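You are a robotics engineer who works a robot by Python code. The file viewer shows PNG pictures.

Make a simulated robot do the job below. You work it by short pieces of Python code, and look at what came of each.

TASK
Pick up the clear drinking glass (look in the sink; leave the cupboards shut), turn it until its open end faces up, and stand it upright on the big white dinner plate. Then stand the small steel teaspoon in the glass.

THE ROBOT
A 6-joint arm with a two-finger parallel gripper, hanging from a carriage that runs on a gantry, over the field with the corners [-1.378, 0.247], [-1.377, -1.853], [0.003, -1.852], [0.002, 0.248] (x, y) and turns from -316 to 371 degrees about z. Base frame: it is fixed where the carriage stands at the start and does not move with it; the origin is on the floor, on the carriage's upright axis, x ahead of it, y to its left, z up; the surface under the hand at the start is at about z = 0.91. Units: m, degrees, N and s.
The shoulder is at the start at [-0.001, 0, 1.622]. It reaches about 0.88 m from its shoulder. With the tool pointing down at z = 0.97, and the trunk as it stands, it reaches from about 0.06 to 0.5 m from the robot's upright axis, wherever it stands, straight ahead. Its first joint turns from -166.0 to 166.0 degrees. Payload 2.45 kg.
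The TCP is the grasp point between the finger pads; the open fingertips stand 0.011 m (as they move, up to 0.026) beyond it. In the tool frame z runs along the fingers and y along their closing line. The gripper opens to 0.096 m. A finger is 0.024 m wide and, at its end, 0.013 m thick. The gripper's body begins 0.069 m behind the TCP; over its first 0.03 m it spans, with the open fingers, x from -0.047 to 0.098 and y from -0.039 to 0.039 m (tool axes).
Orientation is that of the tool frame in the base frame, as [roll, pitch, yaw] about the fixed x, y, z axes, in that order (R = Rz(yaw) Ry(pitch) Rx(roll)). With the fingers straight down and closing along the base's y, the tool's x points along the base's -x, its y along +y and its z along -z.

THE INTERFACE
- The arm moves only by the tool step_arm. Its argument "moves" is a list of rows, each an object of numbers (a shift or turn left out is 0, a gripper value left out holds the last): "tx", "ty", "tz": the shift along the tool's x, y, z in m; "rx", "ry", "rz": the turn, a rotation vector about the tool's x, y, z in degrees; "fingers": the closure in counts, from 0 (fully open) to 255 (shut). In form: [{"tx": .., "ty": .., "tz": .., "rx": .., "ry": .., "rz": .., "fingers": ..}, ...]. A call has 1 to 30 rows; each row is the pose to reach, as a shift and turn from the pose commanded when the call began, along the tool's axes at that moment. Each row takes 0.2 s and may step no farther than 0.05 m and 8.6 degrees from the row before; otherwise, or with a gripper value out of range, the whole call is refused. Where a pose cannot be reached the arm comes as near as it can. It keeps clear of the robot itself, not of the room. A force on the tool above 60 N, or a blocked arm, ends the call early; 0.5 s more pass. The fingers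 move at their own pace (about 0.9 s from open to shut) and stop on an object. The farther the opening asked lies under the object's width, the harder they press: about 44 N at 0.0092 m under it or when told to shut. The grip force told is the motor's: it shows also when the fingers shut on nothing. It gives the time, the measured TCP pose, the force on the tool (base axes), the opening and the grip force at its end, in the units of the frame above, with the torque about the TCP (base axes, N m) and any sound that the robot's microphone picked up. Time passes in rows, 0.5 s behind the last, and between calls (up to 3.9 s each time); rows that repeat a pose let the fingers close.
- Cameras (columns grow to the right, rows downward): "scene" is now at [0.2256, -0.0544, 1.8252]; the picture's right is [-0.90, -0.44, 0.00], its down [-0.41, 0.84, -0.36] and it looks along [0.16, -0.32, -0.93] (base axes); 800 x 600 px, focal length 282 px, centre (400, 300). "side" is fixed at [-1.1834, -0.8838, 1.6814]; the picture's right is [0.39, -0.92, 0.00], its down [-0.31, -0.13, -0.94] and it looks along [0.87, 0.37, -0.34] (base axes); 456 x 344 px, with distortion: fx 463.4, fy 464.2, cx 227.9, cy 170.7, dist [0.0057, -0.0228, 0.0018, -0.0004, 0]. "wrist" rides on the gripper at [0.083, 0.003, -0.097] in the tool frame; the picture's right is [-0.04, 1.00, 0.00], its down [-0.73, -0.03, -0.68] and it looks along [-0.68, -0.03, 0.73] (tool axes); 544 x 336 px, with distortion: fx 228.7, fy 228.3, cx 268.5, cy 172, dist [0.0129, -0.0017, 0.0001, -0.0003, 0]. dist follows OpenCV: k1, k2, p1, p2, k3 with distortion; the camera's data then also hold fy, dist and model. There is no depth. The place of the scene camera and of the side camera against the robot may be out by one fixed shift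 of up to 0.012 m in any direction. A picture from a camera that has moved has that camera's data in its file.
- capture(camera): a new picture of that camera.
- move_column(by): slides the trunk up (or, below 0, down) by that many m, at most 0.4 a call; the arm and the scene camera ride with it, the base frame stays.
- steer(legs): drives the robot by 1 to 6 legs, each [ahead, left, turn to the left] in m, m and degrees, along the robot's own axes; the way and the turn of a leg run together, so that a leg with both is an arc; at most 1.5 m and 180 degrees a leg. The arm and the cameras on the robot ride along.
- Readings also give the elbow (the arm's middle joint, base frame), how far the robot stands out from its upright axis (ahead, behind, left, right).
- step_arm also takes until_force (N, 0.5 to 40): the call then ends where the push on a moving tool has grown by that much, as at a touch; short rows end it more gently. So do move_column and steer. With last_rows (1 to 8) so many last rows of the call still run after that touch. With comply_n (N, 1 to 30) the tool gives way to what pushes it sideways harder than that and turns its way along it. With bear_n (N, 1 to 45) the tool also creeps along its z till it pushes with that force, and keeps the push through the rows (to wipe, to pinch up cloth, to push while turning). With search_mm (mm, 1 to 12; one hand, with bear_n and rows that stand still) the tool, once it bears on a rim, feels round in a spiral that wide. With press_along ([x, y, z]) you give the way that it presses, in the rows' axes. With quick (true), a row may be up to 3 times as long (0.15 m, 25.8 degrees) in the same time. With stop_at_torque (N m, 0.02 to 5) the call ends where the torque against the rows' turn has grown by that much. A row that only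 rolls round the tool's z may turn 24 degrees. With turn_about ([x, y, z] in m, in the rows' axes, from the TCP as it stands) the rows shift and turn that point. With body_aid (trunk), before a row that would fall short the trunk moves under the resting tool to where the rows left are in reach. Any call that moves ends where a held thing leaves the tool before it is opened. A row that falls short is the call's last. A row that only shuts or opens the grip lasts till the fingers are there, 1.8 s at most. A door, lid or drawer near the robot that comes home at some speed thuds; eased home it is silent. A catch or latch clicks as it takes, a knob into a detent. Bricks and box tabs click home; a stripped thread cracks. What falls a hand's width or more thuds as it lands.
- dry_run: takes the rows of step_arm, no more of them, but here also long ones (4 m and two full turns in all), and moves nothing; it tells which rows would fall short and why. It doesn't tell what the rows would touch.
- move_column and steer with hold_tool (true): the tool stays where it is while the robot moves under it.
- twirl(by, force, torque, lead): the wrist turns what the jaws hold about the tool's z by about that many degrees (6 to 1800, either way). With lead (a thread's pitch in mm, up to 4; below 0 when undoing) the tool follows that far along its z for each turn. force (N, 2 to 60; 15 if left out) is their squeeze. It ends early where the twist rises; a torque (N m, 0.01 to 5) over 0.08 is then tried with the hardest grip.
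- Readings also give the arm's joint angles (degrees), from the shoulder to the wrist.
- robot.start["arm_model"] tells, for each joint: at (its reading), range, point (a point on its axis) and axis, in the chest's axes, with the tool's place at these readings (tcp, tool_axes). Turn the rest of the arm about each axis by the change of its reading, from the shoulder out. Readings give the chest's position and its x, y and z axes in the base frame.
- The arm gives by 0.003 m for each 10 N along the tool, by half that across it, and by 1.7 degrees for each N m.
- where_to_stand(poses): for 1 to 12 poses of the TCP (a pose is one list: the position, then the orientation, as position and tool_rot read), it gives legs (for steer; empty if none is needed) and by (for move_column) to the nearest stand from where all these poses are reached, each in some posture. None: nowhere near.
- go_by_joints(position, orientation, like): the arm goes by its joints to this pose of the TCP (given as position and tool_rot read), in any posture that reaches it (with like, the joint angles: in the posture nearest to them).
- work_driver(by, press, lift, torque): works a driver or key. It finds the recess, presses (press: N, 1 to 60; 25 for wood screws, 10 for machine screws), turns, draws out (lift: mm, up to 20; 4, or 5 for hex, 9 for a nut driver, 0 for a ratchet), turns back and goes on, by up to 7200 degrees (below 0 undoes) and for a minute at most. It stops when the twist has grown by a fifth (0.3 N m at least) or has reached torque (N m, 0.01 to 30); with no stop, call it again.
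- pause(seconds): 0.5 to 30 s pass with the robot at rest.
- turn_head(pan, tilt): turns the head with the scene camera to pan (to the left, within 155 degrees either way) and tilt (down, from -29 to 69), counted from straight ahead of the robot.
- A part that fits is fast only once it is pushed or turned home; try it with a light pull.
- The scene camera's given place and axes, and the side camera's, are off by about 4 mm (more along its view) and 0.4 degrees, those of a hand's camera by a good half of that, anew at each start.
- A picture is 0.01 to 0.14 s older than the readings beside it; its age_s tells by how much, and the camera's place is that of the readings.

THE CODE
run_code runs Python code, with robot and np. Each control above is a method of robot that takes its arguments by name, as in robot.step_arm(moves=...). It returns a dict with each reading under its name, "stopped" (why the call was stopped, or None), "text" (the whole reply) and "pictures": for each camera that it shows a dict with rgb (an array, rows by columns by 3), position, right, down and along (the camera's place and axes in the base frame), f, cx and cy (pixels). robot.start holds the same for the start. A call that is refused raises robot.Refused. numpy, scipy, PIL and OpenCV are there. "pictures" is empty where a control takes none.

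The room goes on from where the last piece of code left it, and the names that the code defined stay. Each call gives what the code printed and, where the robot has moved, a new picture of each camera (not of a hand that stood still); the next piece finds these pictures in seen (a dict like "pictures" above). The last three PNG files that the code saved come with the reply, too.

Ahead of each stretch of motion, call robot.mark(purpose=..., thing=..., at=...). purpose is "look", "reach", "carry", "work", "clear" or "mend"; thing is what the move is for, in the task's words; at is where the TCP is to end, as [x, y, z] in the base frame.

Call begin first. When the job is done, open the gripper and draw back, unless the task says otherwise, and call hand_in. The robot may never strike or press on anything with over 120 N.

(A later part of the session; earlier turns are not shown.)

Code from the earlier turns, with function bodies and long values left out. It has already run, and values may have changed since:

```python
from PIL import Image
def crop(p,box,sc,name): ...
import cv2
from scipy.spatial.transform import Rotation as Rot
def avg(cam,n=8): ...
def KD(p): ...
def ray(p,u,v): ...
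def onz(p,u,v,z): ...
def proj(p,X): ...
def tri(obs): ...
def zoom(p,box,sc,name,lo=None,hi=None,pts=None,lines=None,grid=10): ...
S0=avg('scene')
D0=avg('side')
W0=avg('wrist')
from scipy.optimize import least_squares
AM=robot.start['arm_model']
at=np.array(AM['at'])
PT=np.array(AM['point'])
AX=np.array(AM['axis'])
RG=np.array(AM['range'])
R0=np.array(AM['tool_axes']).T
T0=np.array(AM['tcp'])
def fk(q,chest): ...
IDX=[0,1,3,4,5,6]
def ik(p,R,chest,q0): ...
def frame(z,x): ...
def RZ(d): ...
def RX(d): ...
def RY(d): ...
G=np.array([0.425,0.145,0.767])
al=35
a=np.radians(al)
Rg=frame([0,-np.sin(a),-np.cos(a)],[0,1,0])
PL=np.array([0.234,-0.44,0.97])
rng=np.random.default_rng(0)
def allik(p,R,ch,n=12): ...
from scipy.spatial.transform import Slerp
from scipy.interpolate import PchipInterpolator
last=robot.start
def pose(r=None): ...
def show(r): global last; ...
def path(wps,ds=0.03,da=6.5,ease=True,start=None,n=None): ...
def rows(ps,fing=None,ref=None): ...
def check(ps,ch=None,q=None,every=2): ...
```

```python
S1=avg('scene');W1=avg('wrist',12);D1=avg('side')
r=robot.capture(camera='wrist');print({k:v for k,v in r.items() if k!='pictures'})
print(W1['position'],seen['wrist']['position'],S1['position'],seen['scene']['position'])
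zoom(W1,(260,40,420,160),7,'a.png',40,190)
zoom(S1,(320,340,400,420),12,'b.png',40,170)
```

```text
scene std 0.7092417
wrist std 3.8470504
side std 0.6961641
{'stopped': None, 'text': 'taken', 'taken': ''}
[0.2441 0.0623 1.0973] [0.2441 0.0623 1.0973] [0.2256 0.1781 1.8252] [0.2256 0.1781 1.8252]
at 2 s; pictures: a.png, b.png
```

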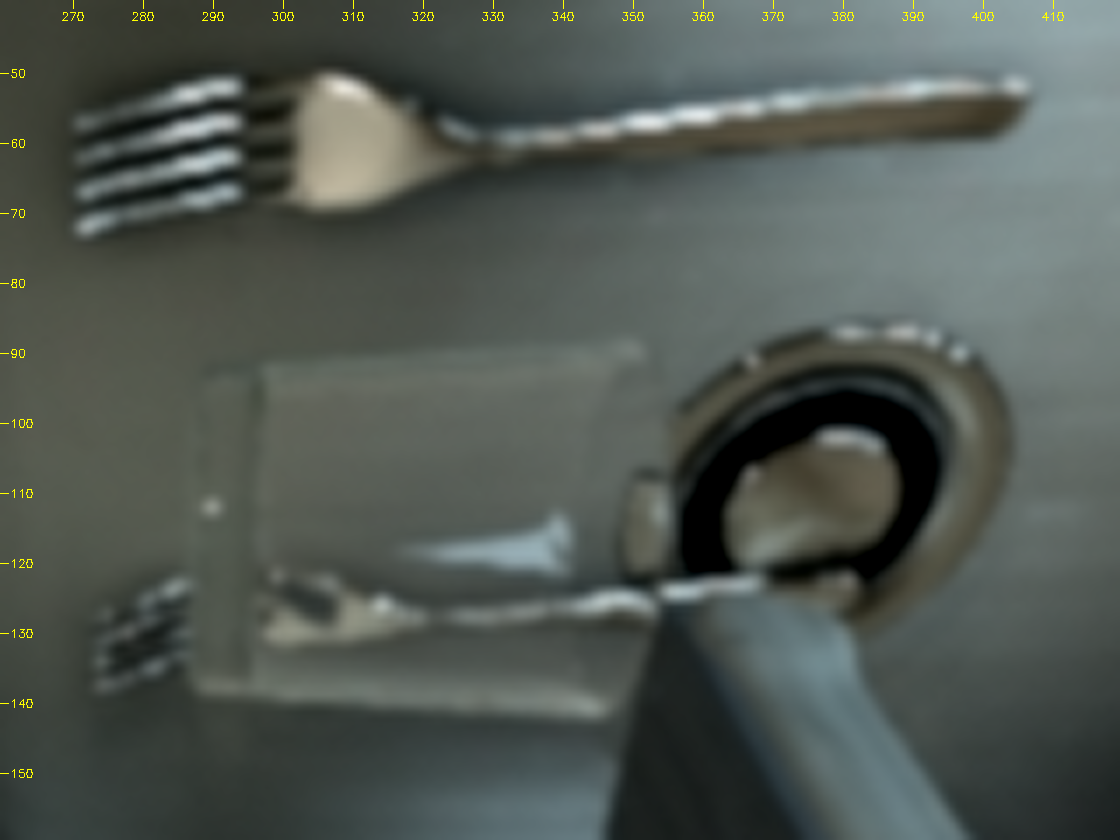

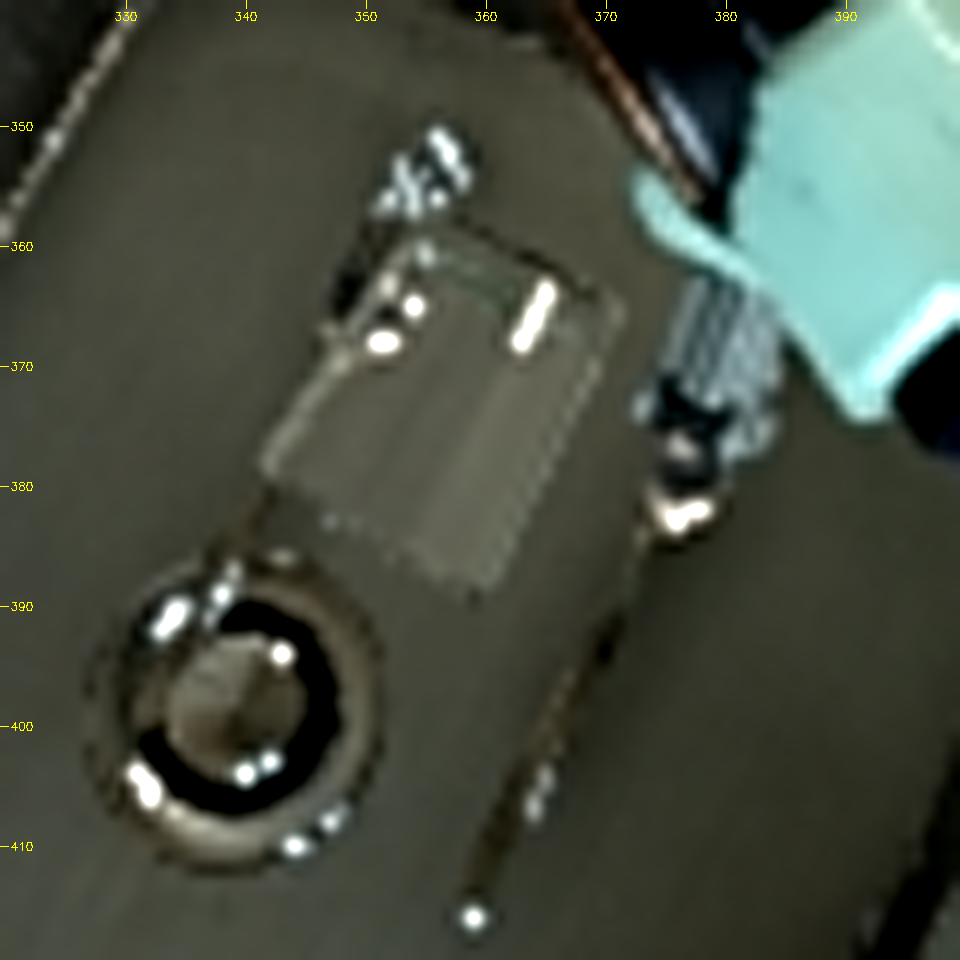

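```python
print('drain',tri([(S0,303.3,464.5),(W0,516,103.5),(S1,339,399),(W1,376,112.5)]))
print('fork end',tri([(S0,324,484.3),(S1,359,416),(W1,406,54)]))
def cone(b,t,rb,rt,n=72):
    b=np.array(b);t=np.array(t);ax=(t-b)/np.linalg.norm(t-b);u=np.cross(ax,[1,0.01,0.02]);u/=np.linalg.norm(u);v=np.cross(ax,u)
    th=np.linspace(0,2*np.pi,n+1)[:,None];c=np.cos(th)*u+np.sin(th)*v
    return b+rb*c,t+rt*c
def hull_d(p,cs,uv):
    h=cv2.convexHull(proj(p,np.vstack(cs)).astype(np.float32));return [cv2.pointPolygonTest(h,(float(a),float(b)),True) for a,b in uv]
obs=[(W1,[(290,92.6),(320,90.3),(349,88),(290,139),(320,141),(345,142.6),(286.6,115),(286.4,130),(355.3,112),(354.5,100)],1.),
     (S0,[(338.2,430),(325,456),(304,444),(316,423.5),(330,422.5),(315,453.2)],1.),
     (S1,[(371.3,366),(360.8,388),(341.3,378),(353,359.5),(363,361),(350,384.5)],1.)]
def res(x):
    cs=cone(x[:3],x[3:6],x[6],x[7]);return np.r_[np.concatenate([np.array(hull_d(p,cs,uv))*w for p,uv,w in obs]),1000*((x[2]-x[6])-(x[5]-x[7]))]
f=least_squares(res,[.425,.095,.765,.425,.188,.768,.037,.04],diff_step=1e-3);print(f.x,f.fun.round(1));gx=f.x
cs=cone(gx[:3],gx[3:6],gx[6],gx[7])
zoom(W1,(260,40,420,160),7,'a.png',40,190,lines=[proj(W1,c) for c in cs])
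zoom(W0,(424,40,544,160),7,'b.png',40,190,lines=[proj(W0,c) for c in cs])
print('spout tip',tri([(S0,241,493),(S1,302,389)]))
ps=path([([0.342,0.225,1.04],Rg)]);q=check(ps)
check([(np.array([.425,.21,.85]),Rg),(G,Rg)],ch=[0,.232,1.425],q=q,every=1)
```

```text
drain (array([0.4438, 0.2437, 0.7314]), [0.0029, 0.0019, 0.0016, 0.0045])
fork end (array([0.3507, 0.2617, 0.7326]), [0.0028, 0.0024, 0.0046])
[0.4237 0.0865 0.7725 0.4274 0.1767 0.7767 0.0364 0.0408] [ 0.6  0.9 -0.4 -0.3 -0.2  0.1 -1.3 -1.1  0.8  1.5 -0.5 -1.5 -0.9 -0.1
  1.8 -1.9 -0.3 -1.   0.   1.2  1.6 -0.9  0.2]
spout tip (array([0.4528, 0.2391, 1.1284]), [0.0006, 0.0006])
0 [0.327 0.062 1.002] [ 27.   4.   0.  83.  -0. -87. -25.] 0.0 el [0.056 0.203 1.272] wr [0.324 0.064 1.223]
2 [0.329 0.081 1.006] [ 23.   1.   0.  88.  -3. -84. -11.] 0.0 el [0.037 0.216 1.269] wr [0.316 0.097 1.227]
4 [0.331 0.103 1.011] [ 17.  -3.   0.  92.  -7. -82.   7.] 0.0 el [0.018 0.226 1.267] wr [0.309 0.137 1.229]
6 [0.333 0.125 1.017] [ 10.  -5.   0.  95. -12. -81.  26.] 0.0 el [0.007 0.231 1.266] wr [0.306 0.177 1.23 ]
8 [0.335 0.147 1.022] [  3.  -5.   0.  95. -18. -82.  46.] 0.0 el [0.003 0.232 1.266] wr [0.307 0.218 1.23 ]
10 [0.337 0.169 1.027] [ -5.  -4.   0.  94. -24. -85.  65.] 0.0 el [0.009 0.233 1.266] wr [0.312 0.258 1.228]
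12 [0.339 0.191 1.032] [-11.  -2.   0.  91. -29. -90.  82.] 0.0 el [0.024 0.237 1.267] wr [0.321 0.297 1.226]
14 [0.341 0.213 1.037] [-17.   2.   0.  86. -32. -96.  99.] 0.0 el [0.044 0.246 1.269] wr [0.334 0.333 1.223]
16 [0.342 0.225 1.04 ] [-19.   4.   0.  83. -33. -99. 107.] 0.0 el [0.057 0.252 1.272] wr [0.342 0.352 1.222]
0 [0.425 0.21  0.85 ] [-14.  17.   0.  67. -34. -93. 105.] 0.0 el [0.135 0.265 1.097] wr [0.425 0.337 1.032]
1 [0.425 0.145 0.767] [ -5.  22.   0.  43. -37. -73. 109.] 0.0 el [0.167 0.248 1.111] wr [0.425 0.272 0.949]
at 2 s; pictures: a.png, b.png
```

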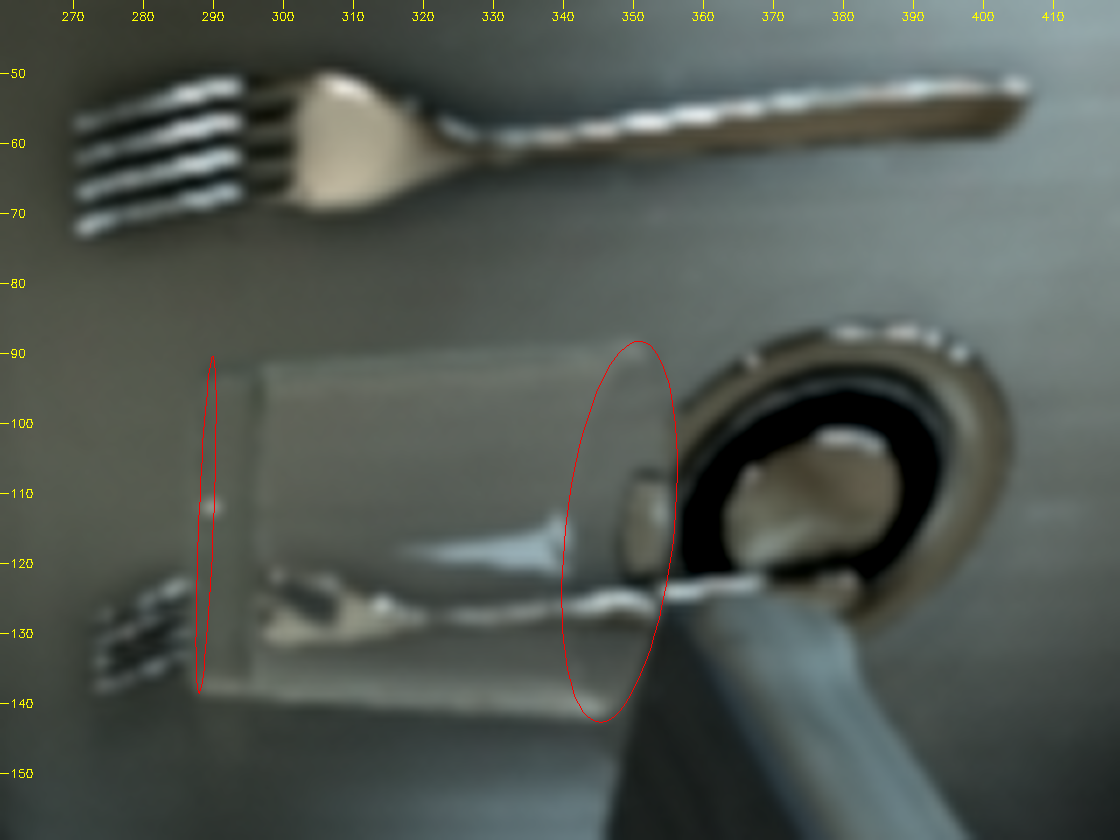

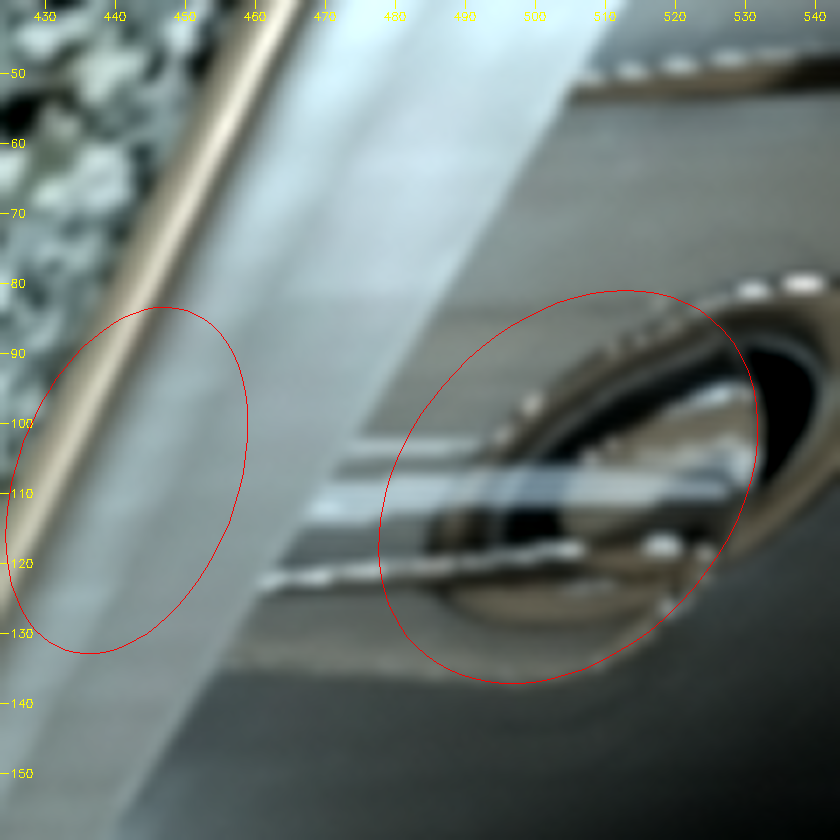

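```python
robot.mark(purpose='reach',thing='clear drinking glass',at=[0.426,0.135,0.776])
Rg=RZ(-1.5)@frame([0,-np.sin(a),-np.cos(a)],[0,1,0])
ps=path([([0.345,0.215,1.05],Rg)])
show(robot.step_arm(moves=rows(ps,0)))
```

```text
{'stopped': None, 'time': 5.8, 'position': [0.3442, 0.2162, 1.0481], 'tool_rot': [179.6, 35.0, 88.2], 'wrist_force': [-0.4, -0.6, 0.2], 'ft_torque': [0.01, 0.05, -0.02], 'gripper_width': 0.096, 'gripper_force': 0.2, 'joint angles': [-17.7, 4.0, 0.0, 85.1, -33.5, -99.9, 106.5], 'elbow': [0.0563, 0.253, 1.2729], "joints allow a turn about the tool's z of": [60.0, -270.0], 'trunk travel left (down, up)': [-0.576, 0.026], 'robot x, y, heading': [-0.0013, 0.2312, -0.3], 'chest position': [-0.0005, 0.2334, 1.6213]}
at 6 s; pictures: scene, wrist, side
```

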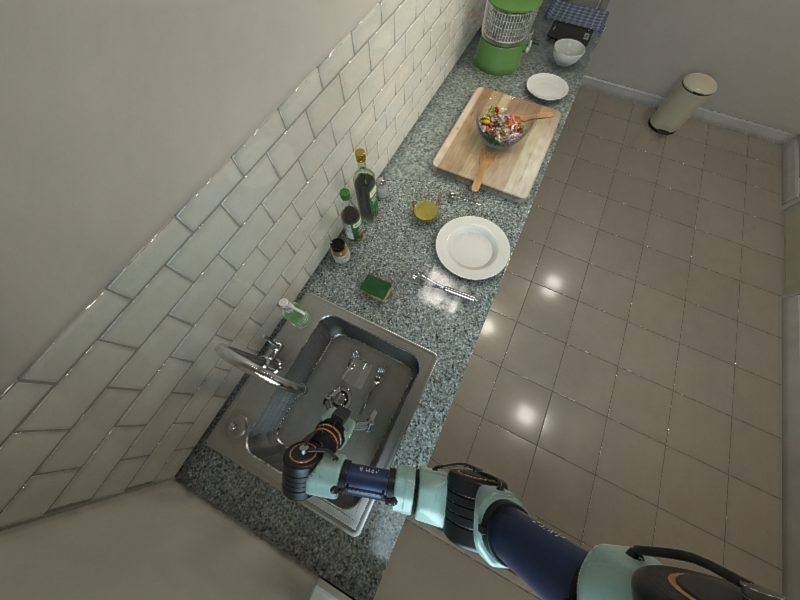

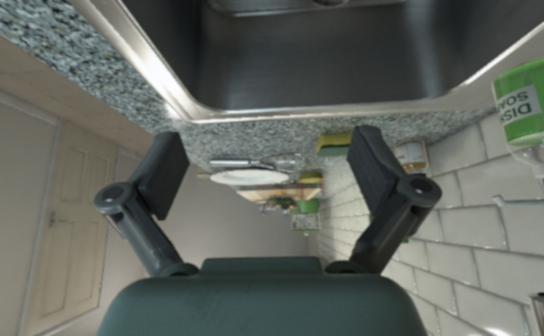

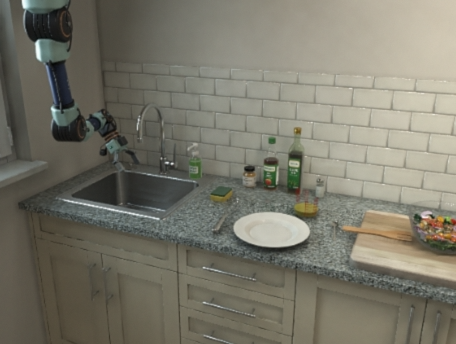

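```python
W2=avg('wrist',6)
r=robot.move_column(by=-0.195);show(r)
if not r['stopped']:
    ps=path([([0.428,0.205,0.842],Rg)],ds=0.025)
    show(robot.step_arm(moves=rows(ps,0)))
W3=avg('wrist',12);S3=avg('scene')
zoom(W3,(150,0,390,170),5,'a.png',20,170,lines=[proj(W3,c) for c in cs],grid=20)
zoom(W3,(150,0,390,170),5,'b.png',20,170,grid=20)
zoom(S3,(270,330,410,470),7,'c.png',20,170,lines=[proj(S3,c) for c in cs],grid=20)
```

```text
wrist std 5.1681075
{'stopped': None, 'time': 8.7, 'position': [0.3446, 0.216, 0.855], 'tool_rot': [179.6, 35.1, 88.4], 'wrist_force': [0.1, -0.8, -0.5], 'ft_torque': [-0.03, -0.02, 0.02], 'gripper_width': 0.096, 'gripper_force': 0.0, 'joint angles': [-17.6, 4.0, 0.0, 85.1, -33.5, -99.8, 106.3], 'elbow': [0.0609, 0.2538, 1.0773], 'trunk travel left (down, up)': [-0.381, 0.221], 'robot x, y, heading': [-0.0013, 0.2312, -0.3], 'chest position': [-0.0017, 0.2329, 1.4286]}
{'stopped': None, 'time': 10.5, 'position': [0.4275, 0.2058, 0.8414], 'tool_rot': [-179.7, 35.1, 88.5], 'wrist_force': [0.3, -0.6, 0.0], 'ft_torque': [-0.02, 0.02, -0.03], 'gripper_width': 0.096, 'gripper_force': 0.1, 'joint angles': [-13.0, 18.6, 0.0, 62.8, -33.7, -91.4, 106.7], 'elbow': [0.1439, 0.2692, 1.1051], "joints allow a turn about the tool's z of": [60.0, -270.0], 'trunk travel left (down, up)': [-0.381, 0.221], 'robot x, y, heading': [-0.0013, 0.2312, -0.3], 'chest position': [-0.0017, 0.2329, 1.4286]}
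wrist std 3.7593355
scene std 0.70916015
at 10 s; pictures: scene, wrist, side, a.png, b.png, c.png
```

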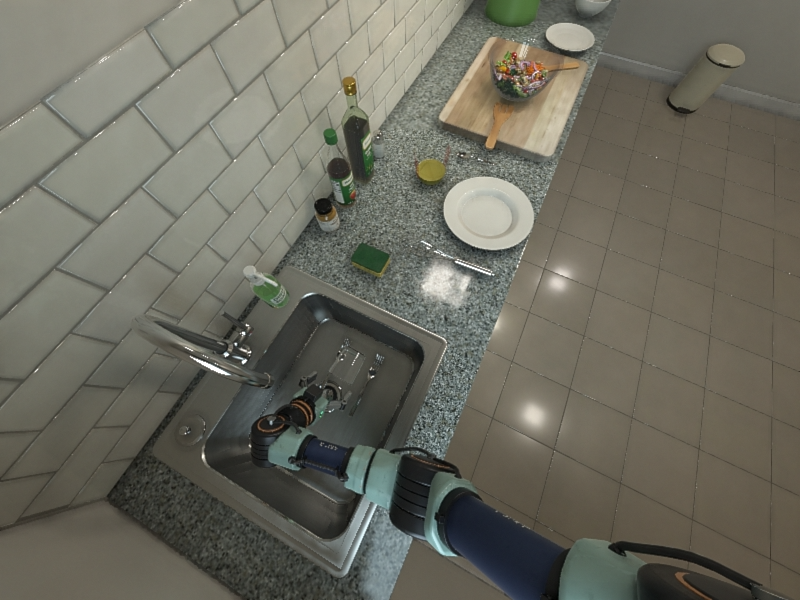

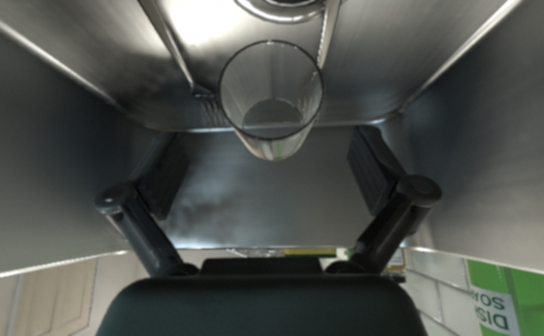

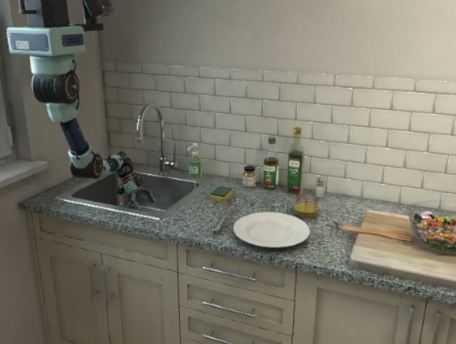

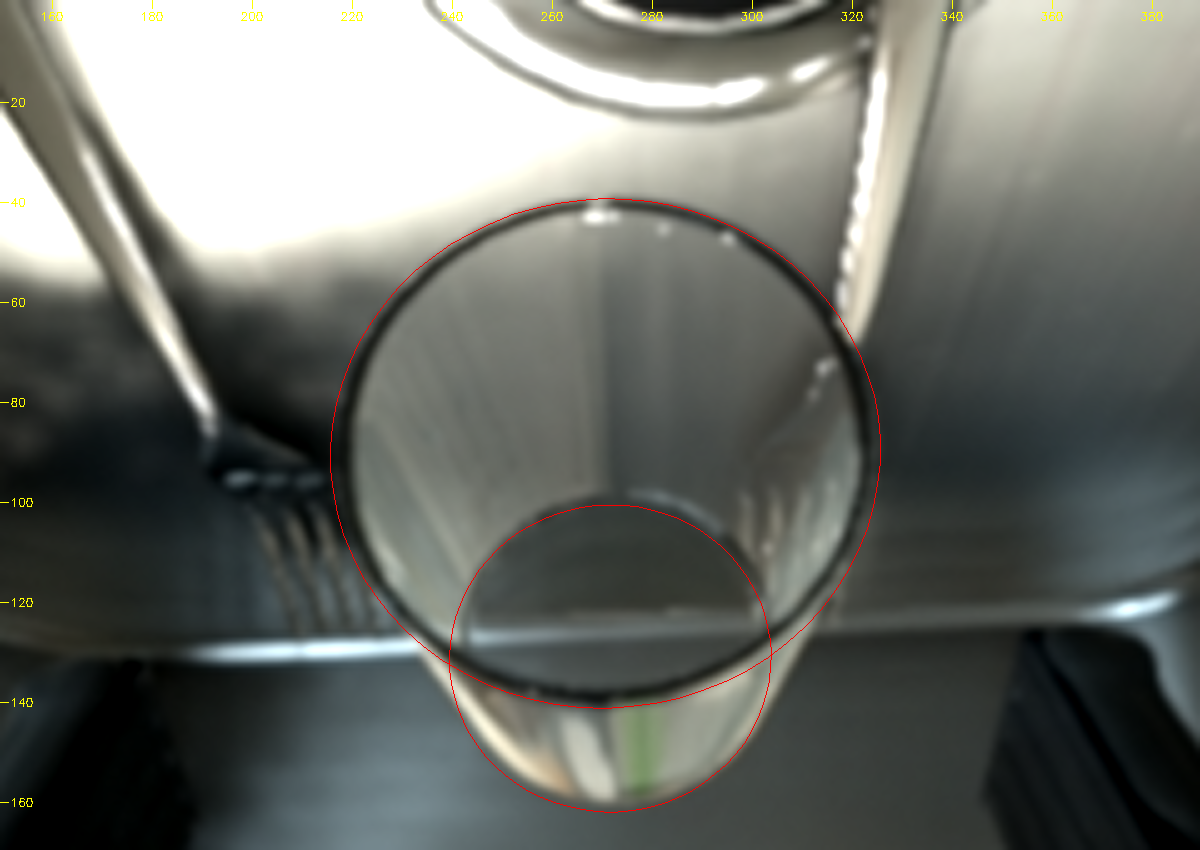

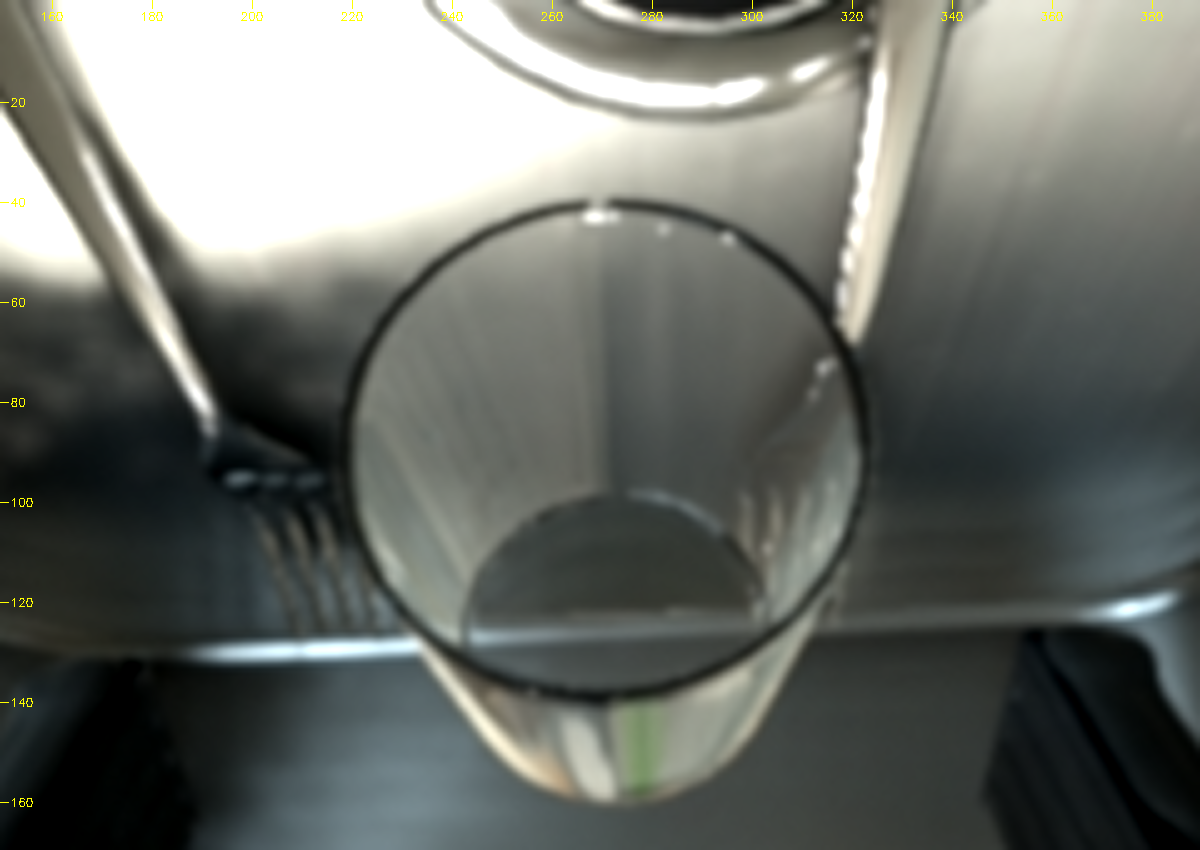

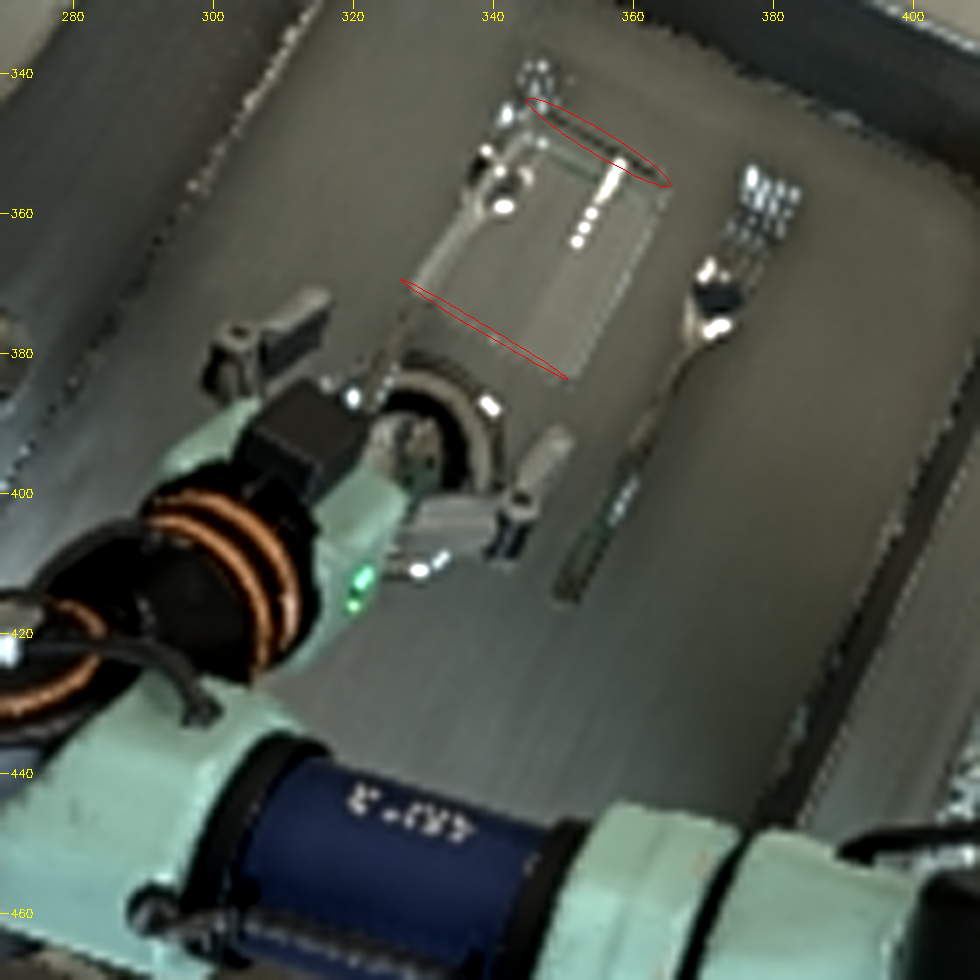

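```python
rim3=[(270,39.3),(217.8,88),(324,90),(270,140.5),(232,55.5),(308,53),(232,126),(310,123.8)]
base3=[(272,160),(252,152.5),(297,148.5),(240,138.5),(305.5,135.5)]
def res2(x):
    cs=cone(x[:3],x[3:6],x[6],x[7])
    return np.r_[np.array(hull_d(W1,cs,obs[0][1])),hull_d(W3,cs[1:],rim3),hull_d(W3,cs,base3),.3*np.array(hull_d(S0,cs,obs[1][1])),.3*np.array(hull_d(S1,cs,obs[2][1])),500*((x[2]-x[6])-(x[5]-x[7]))]
f=least_squares(res2,gx,diff_step=1e-3);print(f.x,f.fun.round(1));gx2=f.x
p,R=pose()
def toolray(W,uv,p,R):
    o,d=ray(W,*uv);return R.T@(o-p),R.T@d
for uv in [(178,131),(355,126),(189,163),(347,158)]:
    o,d=toolray(W3,uv,p,R);xx=.012 if uv[1]<140 else -.012;print(uv,o+d*(xx-o[0])/d[0])
print('glass in tool',R.T@(gx2[:3]-p),R.T@(gx2[3:6]-p))
print('fork2',onz(W3,325,40,.742),onz(W3,320,65,.742),onz(W3,306,102,.74))
```

```text
[0.4254 0.084  0.7713 0.4272 0.1763 0.7764 0.0351 0.0402] [ 0.5 -0.1 -0.6 -0.6 -0.5 -0.5 -0.2 -0.1 -0.3  0.3 -0.5  1.   0.7 -0.1
 -0.2  0.1 -0.  -0.   0.3 -0.1  0.5 -0.6 -0.1 -0.4 -0.6 -0.3 -0.   0.7
 -0.7 -0.3 -0.3  0.   0.4  0.7 -0.3  0. ]
(178, 131) [ 0.012  -0.0532  0.017 ]
(355, 126) [0.012  0.0487 0.0156]
(189, 163) [-0.012  -0.0533  0.0163]
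(347, 158) [-0.012   0.049   0.0164]
glass in tool [-0.0594  0.0018  0.1274] [0.0132 0.0008 0.0701]
fork2 [0.4691 0.181  0.742 ] [0.4697 0.1532 0.742 ] [0.4641 0.0878 0.74  ]
at 10 s; pictures: none, as the robot has not moved
```

```python
Rg=RZ(-1.2)@frame([0,-np.sin(a),-np.cos(a)],[0,1,0])
G=np.array([0.4284,0.1315,0.7735])
robot.mark(purpose='reach',thing='clear drinking glass',at=G.tolist())
ps=path([([0.4296,0.185,0.823],Rg),(G,Rg)],ds=0.016)
r=robot.step_arm(moves=rows(ps,0));show(r)
W4=avg('wrist',6)
Image.fromarray(W4['rgb']).resize((1088,672)).save('a.png')
if not r['stopped'] and np.linalg.norm(r['wrist_force'])<4:
    show(robot.step_arm(moves=[{'fingers':35},{'fingers':55},{'fingers':78}]))
```

```text
{'stopped': None, 'time': 12.7, 'position': [0.429, 0.1315, 0.773], 'tool_rot': [-179.8, 35.1, 88.9], 'wrist_force': [-0.4, 0.4, -1.3], 'ft_torque': [0.01, 0.01, 0.05], 'gripper_width': 0.096, 'gripper_force': 0.2, 'joint angles': [-3.3, 23.5, 0.0, 41.3, -36.9, -72.2, 108.3], 'elbow': [0.1724, 0.2425, 1.1166], "joints allow a turn about the tool's z of": [60.0, -280.0], 'trunk travel left (down, up)': [-0.381, 0.221], 'robot x, y, heading': [-0.0013, 0.2312, -0.3], 'chest position': [-0.0017, 0.233, 1.4286]}
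wrist std 3.0515323
{'stopped': None, 'time': 14.0, 'position': [0.4287, 0.1314, 0.7729], 'tool_rot': [-180.0, 34.9, 88.8], 'wrist_force': [0.5, -0.1, 0.2], 'mean force': [0.19, 0.01, 0.35], 'ft_torque': [-0.03, -0.01, 0.01], 'gripper_width': 0.0745, 'gripper_force': 33.2, 'joint angles': [-3.3, 23.2, 0.0, 41.8, -36.8, -72.2, 108.3], 'elbow': [0.1729, 0.2411, 1.1202], "joints allow a turn about the tool's z of": [60.0, -280.0], 'trunk travel left (down, up)': [-0.381, 0.221], 'robot x, y, heading': [-0.0013, 0.2312, -0.3], 'chest position': [-0.0017, 0.2329, 1.4286]}
at 14 s; pictures: scene, wrist, side, a.png
```

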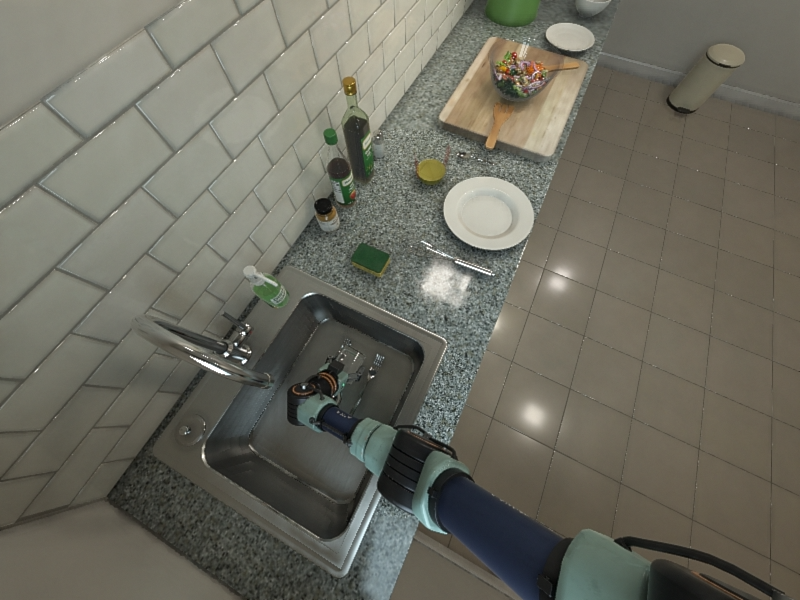

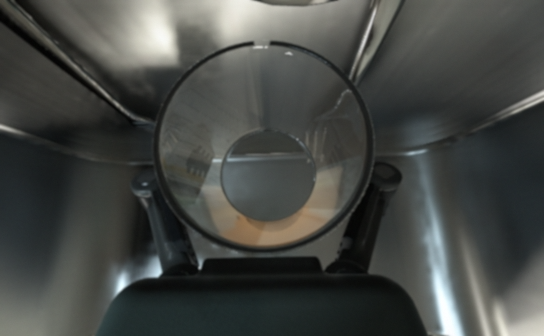

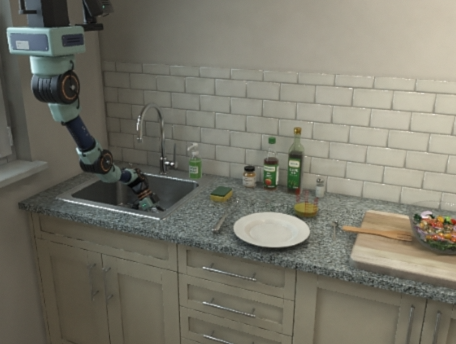

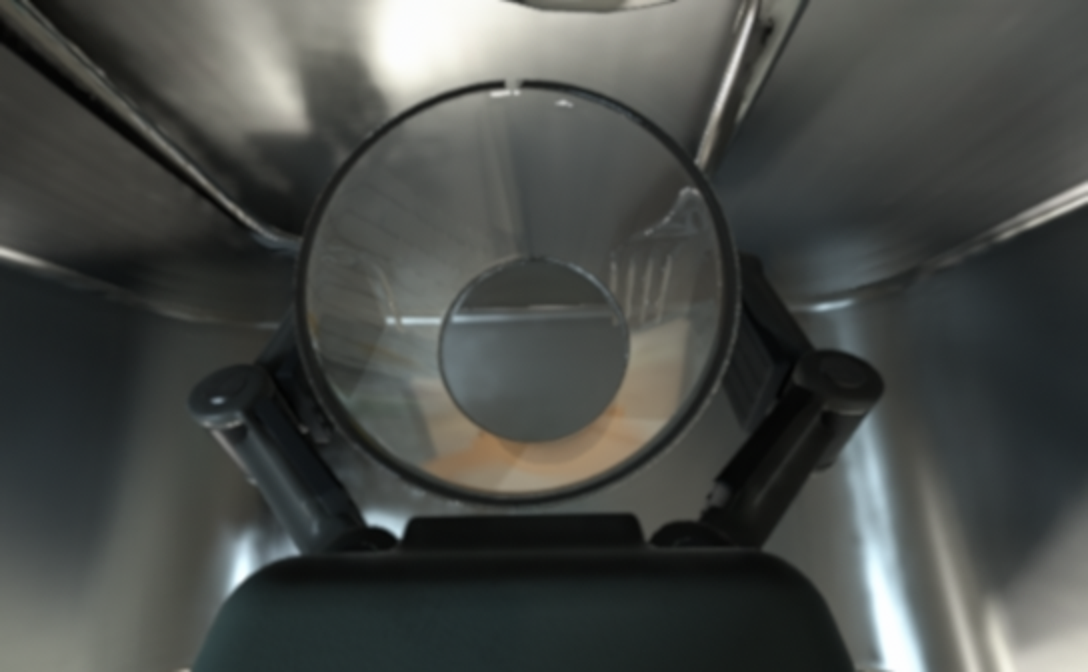

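```python
W5=avg('wrist',8);pose5=pose()
robot.mark(purpose='carry',thing='clear drinking glass',at=[0.233,-0.44,0.965])
ps=path([([0.422,0.133,0.803],Rg),([0.338,0.135,0.84],Rg)],ds=0.018)
r=robot.step_arm(moves=rows(ps));show(r)
if not r['stopped']:
    show(robot.move_column(by=0.18))
W6=avg('wrist',8);pose6=pose()
zoom(W6,(130,20,410,270),4,'a.png',grid=20)
zoom(W5,(130,20,410,270),4,'b.png',0,170,grid=20)
```

```text
wrist std 2.9982362
{'stopped': None, 'time': 16.7, 'position': [0.3378, 0.1342, 0.8379], 'tool_rot': [-179.9, 34.8, 88.8], 'wrist_force': [0.6, -0.1, -2.0], 'ft_torque': [0.02, 0.02, -0.02], 'gripper_width': 0.0745, 'gripper_force': 32.2, 'joint angles': [-4.6, 0.8, 0.0, 86.0, -34.6, -90.7, 96.5], 'elbow': [0.0372, 0.2387, 1.0742], "joints allow a turn about the tool's z of": [70.0, -260.0], 'trunk travel left (down, up)': [-0.381, 0.221], 'robot x, y, heading': [-0.0013, 0.2312, -0.3], 'chest position': [-0.0018, 0.2329, 1.4286]}
{'stopped': None, 'time': 19.4, 'position': [0.3376, 0.1325, 1.0179], 'tool_rot': [-179.9, 34.8, 88.8], 'wrist_force': [0.5, -0.4, -1.9], 'ft_torque': [0.01, -0.03, 0.02], 'gripper_width': 0.0745, 'gripper_force': 32.2, 'joint angles': [-4.5, 0.8, 0.0, 86.0, -34.6, -90.7, 96.3], 'elbow': [0.0396, 0.2379, 1.2567], 'trunk travel left (down, up)': [-0.561, 0.041], 'robot x, y, heading': [-0.0013, 0.2312, -0.3], 'chest position': [-0.0019, 0.2344, 1.6074]}
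wrist std 4.76541
at 19 s; pictures: scene, wrist, side, a.png, b.png
```

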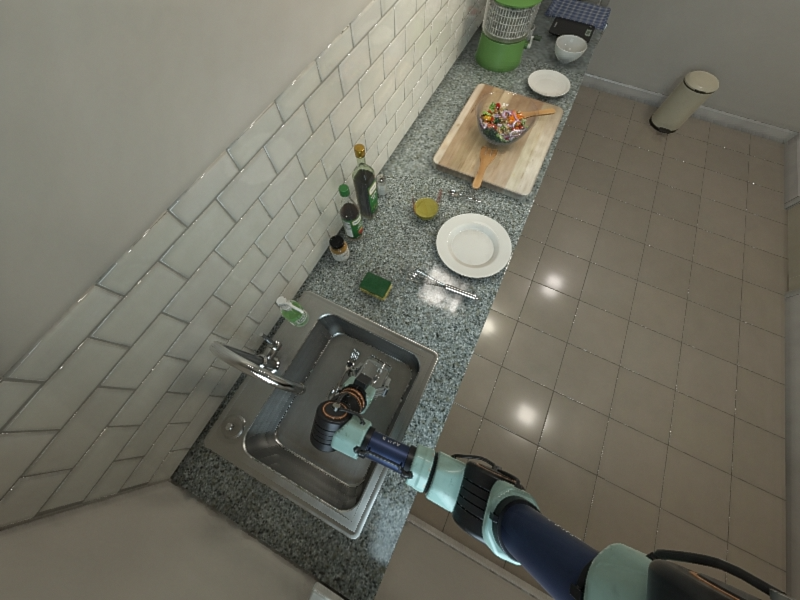

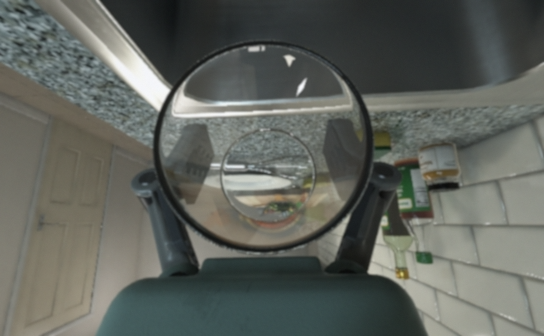

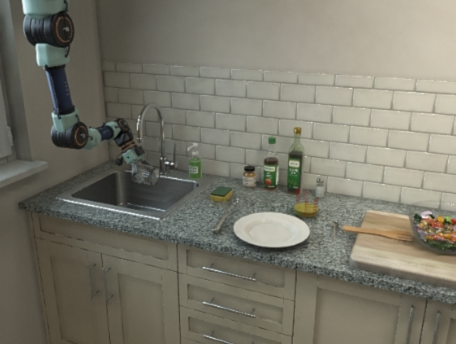

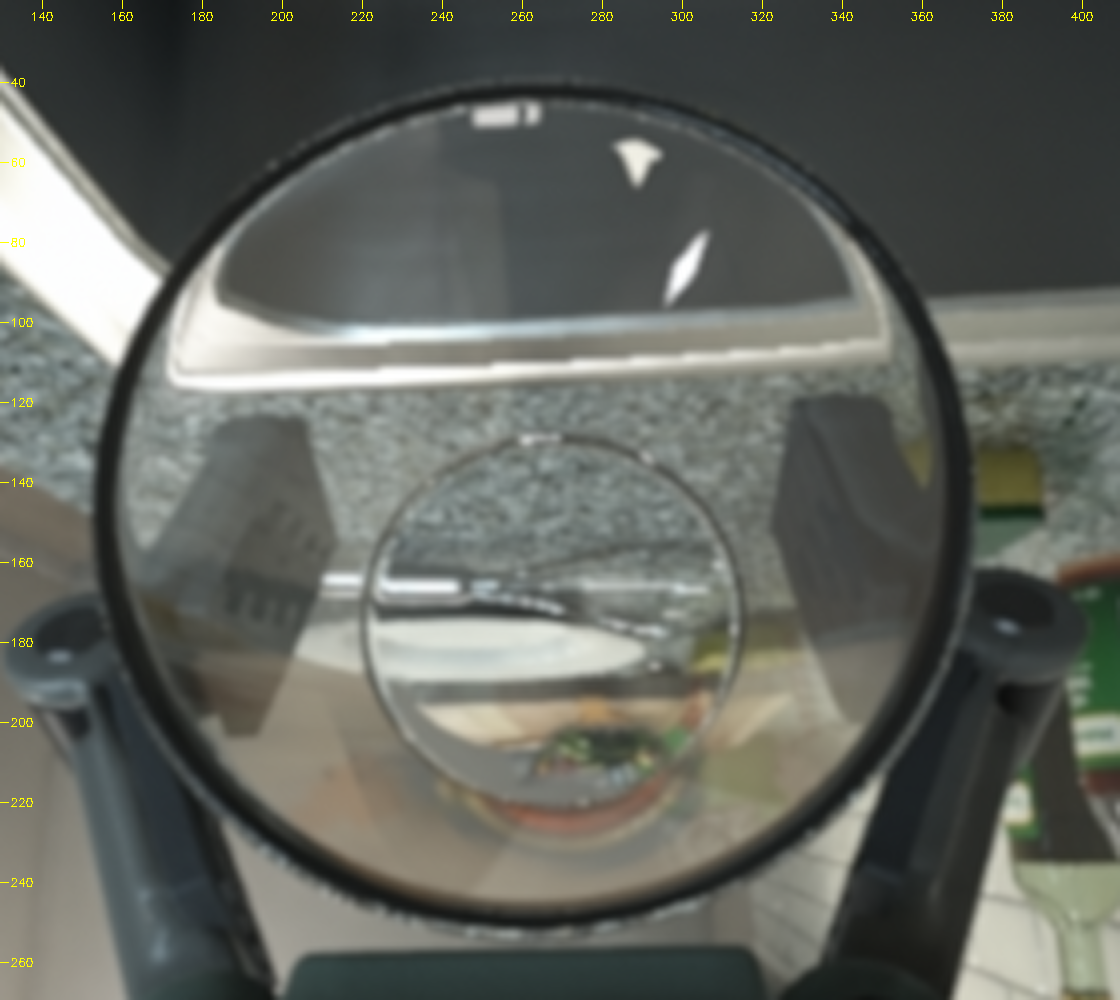

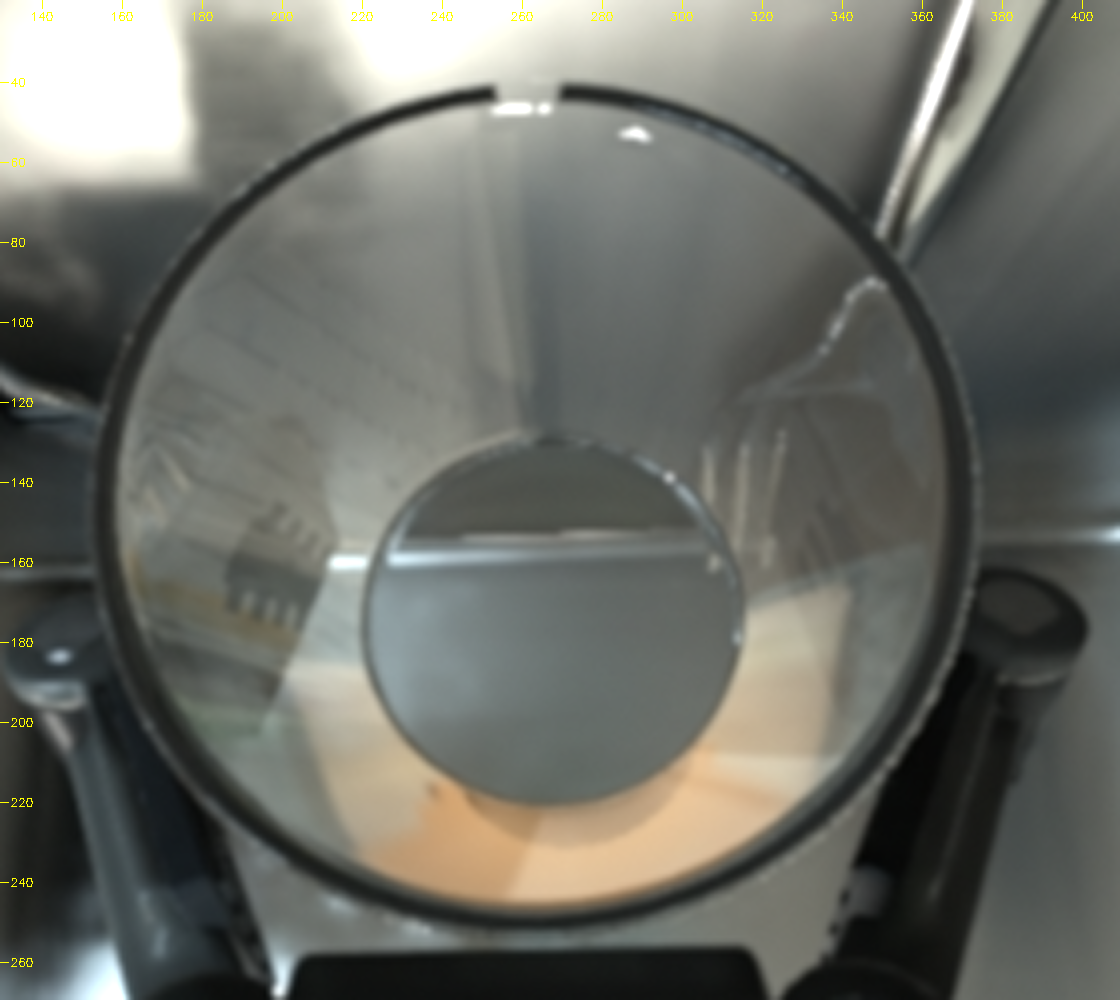

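```python
p6,R6=pose6
rim6=[(263,40),(153.2,147),(372.8,143),(262,251.5),(186,70),(341,71),(183,219),(343,217)]
bot6=[(266,129.3),(221,174),(315,174),(267,220.5),(235,142),(300,141.5),(234,207),(302,206)]
def res3(x):
    cs=cone(x[:3],x[3:6],x[6],0.0402)
    return np.r_[hull_d(W6,cs[1:],rim6),hull_d(W6,cs[:1],bot6),1000*(np.linalg.norm(x[3:6]-x[:3])-0.080)]
x0=np.r_[p6+[0,-.035,0],p6+[0,.045,.003],.033]
f=least_squares(res3,x0,diff_step=3e-4);print(f.x,f.fun.round(1))
bt=R6.T@(f.x[:3]-p6);tt=R6.T@(f.x[3:6]-p6);gax=(tt-bt)/np.linalg.norm(tt-bt);print(bt,tt,gax,np.degrees(np.arctan2(-gax[2],gax[0])))
g2=pose5[1].T@(gx2[3:6]-gx2[:3]);g2/=np.linalg.norm(g2);print(g2,np.degrees(np.arctan2(-g2[2],g2[0])))
# plate fit
def plate_pts(P_,c,thr=165):
    g=cv2.GaussianBlur(P_['f32'].mean(2),(0,0),.6);m=(g>thr).astype(np.uint8)
    m=cv2.morphologyEx(m,cv2.MORPH_OPEN,np.ones((3,3),np.uint8))
    cn=cv2.findContours(m,cv2.RETR_EXTERNAL,cv2.CHAIN_APPROX_NONE)[0]
    cn=[k for k in cn if cv2.pointPolygonTest(k,c,False)>0][0];return cn[::6,0].astype(float)
pp=[(S0,plate_pts(S0,(448,301))),(S1,plate_pts(S1,(472,247))),(S3,plate_pts(S3,(488,213)))]
def res4(x):
    cs=cone(x[:3],x[:3]+[0,0,1e-4],x[3],x[3]);return np.concatenate([hull_d(P_,cs,uv) for P_,uv in pp])
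f=least_squares(res4,[.23,-.44,.935,.135],diff_step=1e-3,loss='soft_l1');print('plate',f.x,f.fun.std())
print('well',tri([(S0,447.3,302.3),(S1,471.3,249.8),(S3,486.5,216.3)]))
zoom(S3,(400,120,540,260),7,'a.png',grid=10)
def upright(phi):
    # tool frame with glass axis up and tool z heading phi
    A=frame(gax_use,[0,0,1]);B=frame([0,0,1],[np.cos(np.radians(phi)),np.sin(np.radians(phi)),0]);return B@A.T
gax_use=gax.copy();gax_use[1]=0;gax_use/=np.linalg.norm(gax_use)
b=np.radians(30)
for cy in (-.3,-.38,-.45,-.55):
    ch=[0,cy,1.607]
    for phi in (0,20,40,60):
        print(cy,'place',phi,[q.round(0).tolist() for q in allik(PL-[0,0,.01],upright(phi),ch,5)])
    for sg in (-1,1):
        Rs=RZ(7)@frame([np.sin(b),0,-np.cos(b)],[sg,0,0]);print(cy,'spoon',sg,[q.round(0).tolist() for q in allik(np.array([.285,-.65,.938]),Rs,ch,5)])
```

```text
[0.3366 0.0982 1.0168 0.3393 0.1781 1.0205 0.0333] [ 0.1  0.4 -0.1 -0.1 -0.7  0.4  0.1 -0.   0.4 -0.1 -0.5  0.4 -0.1  0.1
 -0.1  0.   0. ]
[-0.0275 -0.0002  0.0205] [ 0.036   0.0007 -0.0282] [ 0.7942  0.0116 -0.6076] 37.4162062828348
[ 0.7874 -0.0013 -0.6165] 38.05834439520286
plate [ 0.2335 -0.436   0.9414  0.1324] 0.31321641307550024
well (array([ 0.231 , -0.4359,  0.9159]), [0.0009, 0.0001, 0.0008])
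-0.3 place 0 [[68.0, -23.0, 0.0, 85.0, 61.0, -57.0, 79.0]]
-0.3 place 20 [[71.0, -14.0, 0.0, 79.0, 55.0, -76.0, 69.0], [-109.0, -59.0, 0.0, 79.0, -76.0, -55.0, -25.0]]
-0.3 place 40 [[69.0, -4.0, 0.0, 71.0, 49.0, -89.0, 60.0]]
-0.3 place 60 [[63.0, 5.0, 0.0, 60.0, 42.0, -98.0, 50.0]]
-0.3 spoon -1 [[64.0, 16.0, 0.0, 51.0, 33.0, -62.0, -85.0]]
-0.3 spoon 1 [[64.0, 17.0, 0.0, 51.0, 33.0, -62.0, 95.0]]
-0.38 place 0 [[46.0, -32.0, 0.0, 90.0, 69.0, -38.0, 84.0], [46.0, -32.0, 0.0, 90.0, -111.0, 38.0, -96.0]]
-0.38 place 20 [[60.0, -24.0, 0.0, 86.0, 59.0, -66.0, 72.0]]
-0.38 place 40 [[60.0, -16.0, 0.0, 81.0, 52.0, -83.0, 64.0]]
-0.38 place 60 [[56.0, -7.0, 0.0, 73.0, 46.0, -94.0, 56.0], [-124.0, -60.0, 0.0, 73.0, -106.0, -48.0, -15.0]]
-0.38 spoon -1 [[58.0, 3.0, 0.0, 70.0, 31.0, -63.0, -77.0]]
-0.38 spoon 1 [[58.0, 3.0, 0.0, 70.0, 31.0, -63.0, 103.0]]
-0.45 place 0 [[-10.0, -35.0, 0.0, 91.0, -65.0, -9.0, -110.0], [-10.0, -35.0, 0.0, 91.0, 115.0, 8.0, 71.0]]
-0.45 place 20 [[36.0, -31.0, 0.0, 90.0, 67.0, -46.0, 79.0], [36.0, -31.0, 0.0, 90.0, -113.0, 46.0, -101.0]]
-0.45 place 40 [[46.0, -24.0, 0.0, 86.0, 57.0, -71.0, 69.0]]
-0.45 place 60 [[44.0, -15.0, 0.0, 80.0, 51.0, -86.0, 62.0]]
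-0.45 spoon -1 [[51.0, -7.0, 0.0, 80.0, 29.0, -60.0, -70.0]]
-0.45 spoon 1 [[51.0, -7.0, 0.0, 80.0, 29.0, -60.0, 110.0]]
-0.55 place 0 [[-62.0, -26.0, 0.0, 87.0, -63.0, -52.0, -80.0], [-62.0, -26.0, 0.0, 87.0, 117.0, 52.0, 100.0]]
-0.55 place 20 [[-36.0, -32.0, 0.0, 90.0, 117.0, 14.0, 72.0], [-36.0, -32.0, 0.0, 90.0, -63.0, -14.0, -108.0]]
-0.55 place 40 [[2.0, -30.0, 0.0, 89.0, 67.0, -35.0, 88.0]]
-0.55 place 60 [[16.0, -22.0, 0.0, 85.0, 60.0, -64.0, 75.0]]
-0.55 spoon -1 [[33.0, -17.0, 0.0, 89.0, 24.0, -51.0, -52.0]]
-0.55 spoon 1 [[33.0, -17.0, 0.0, 89.0, -156.0, 51.0, -52.0], [33.0, -17.0, 0.0, 89.0, 24.0, -51.0, 128.0]]
at 19 s; pictures: a.png
```

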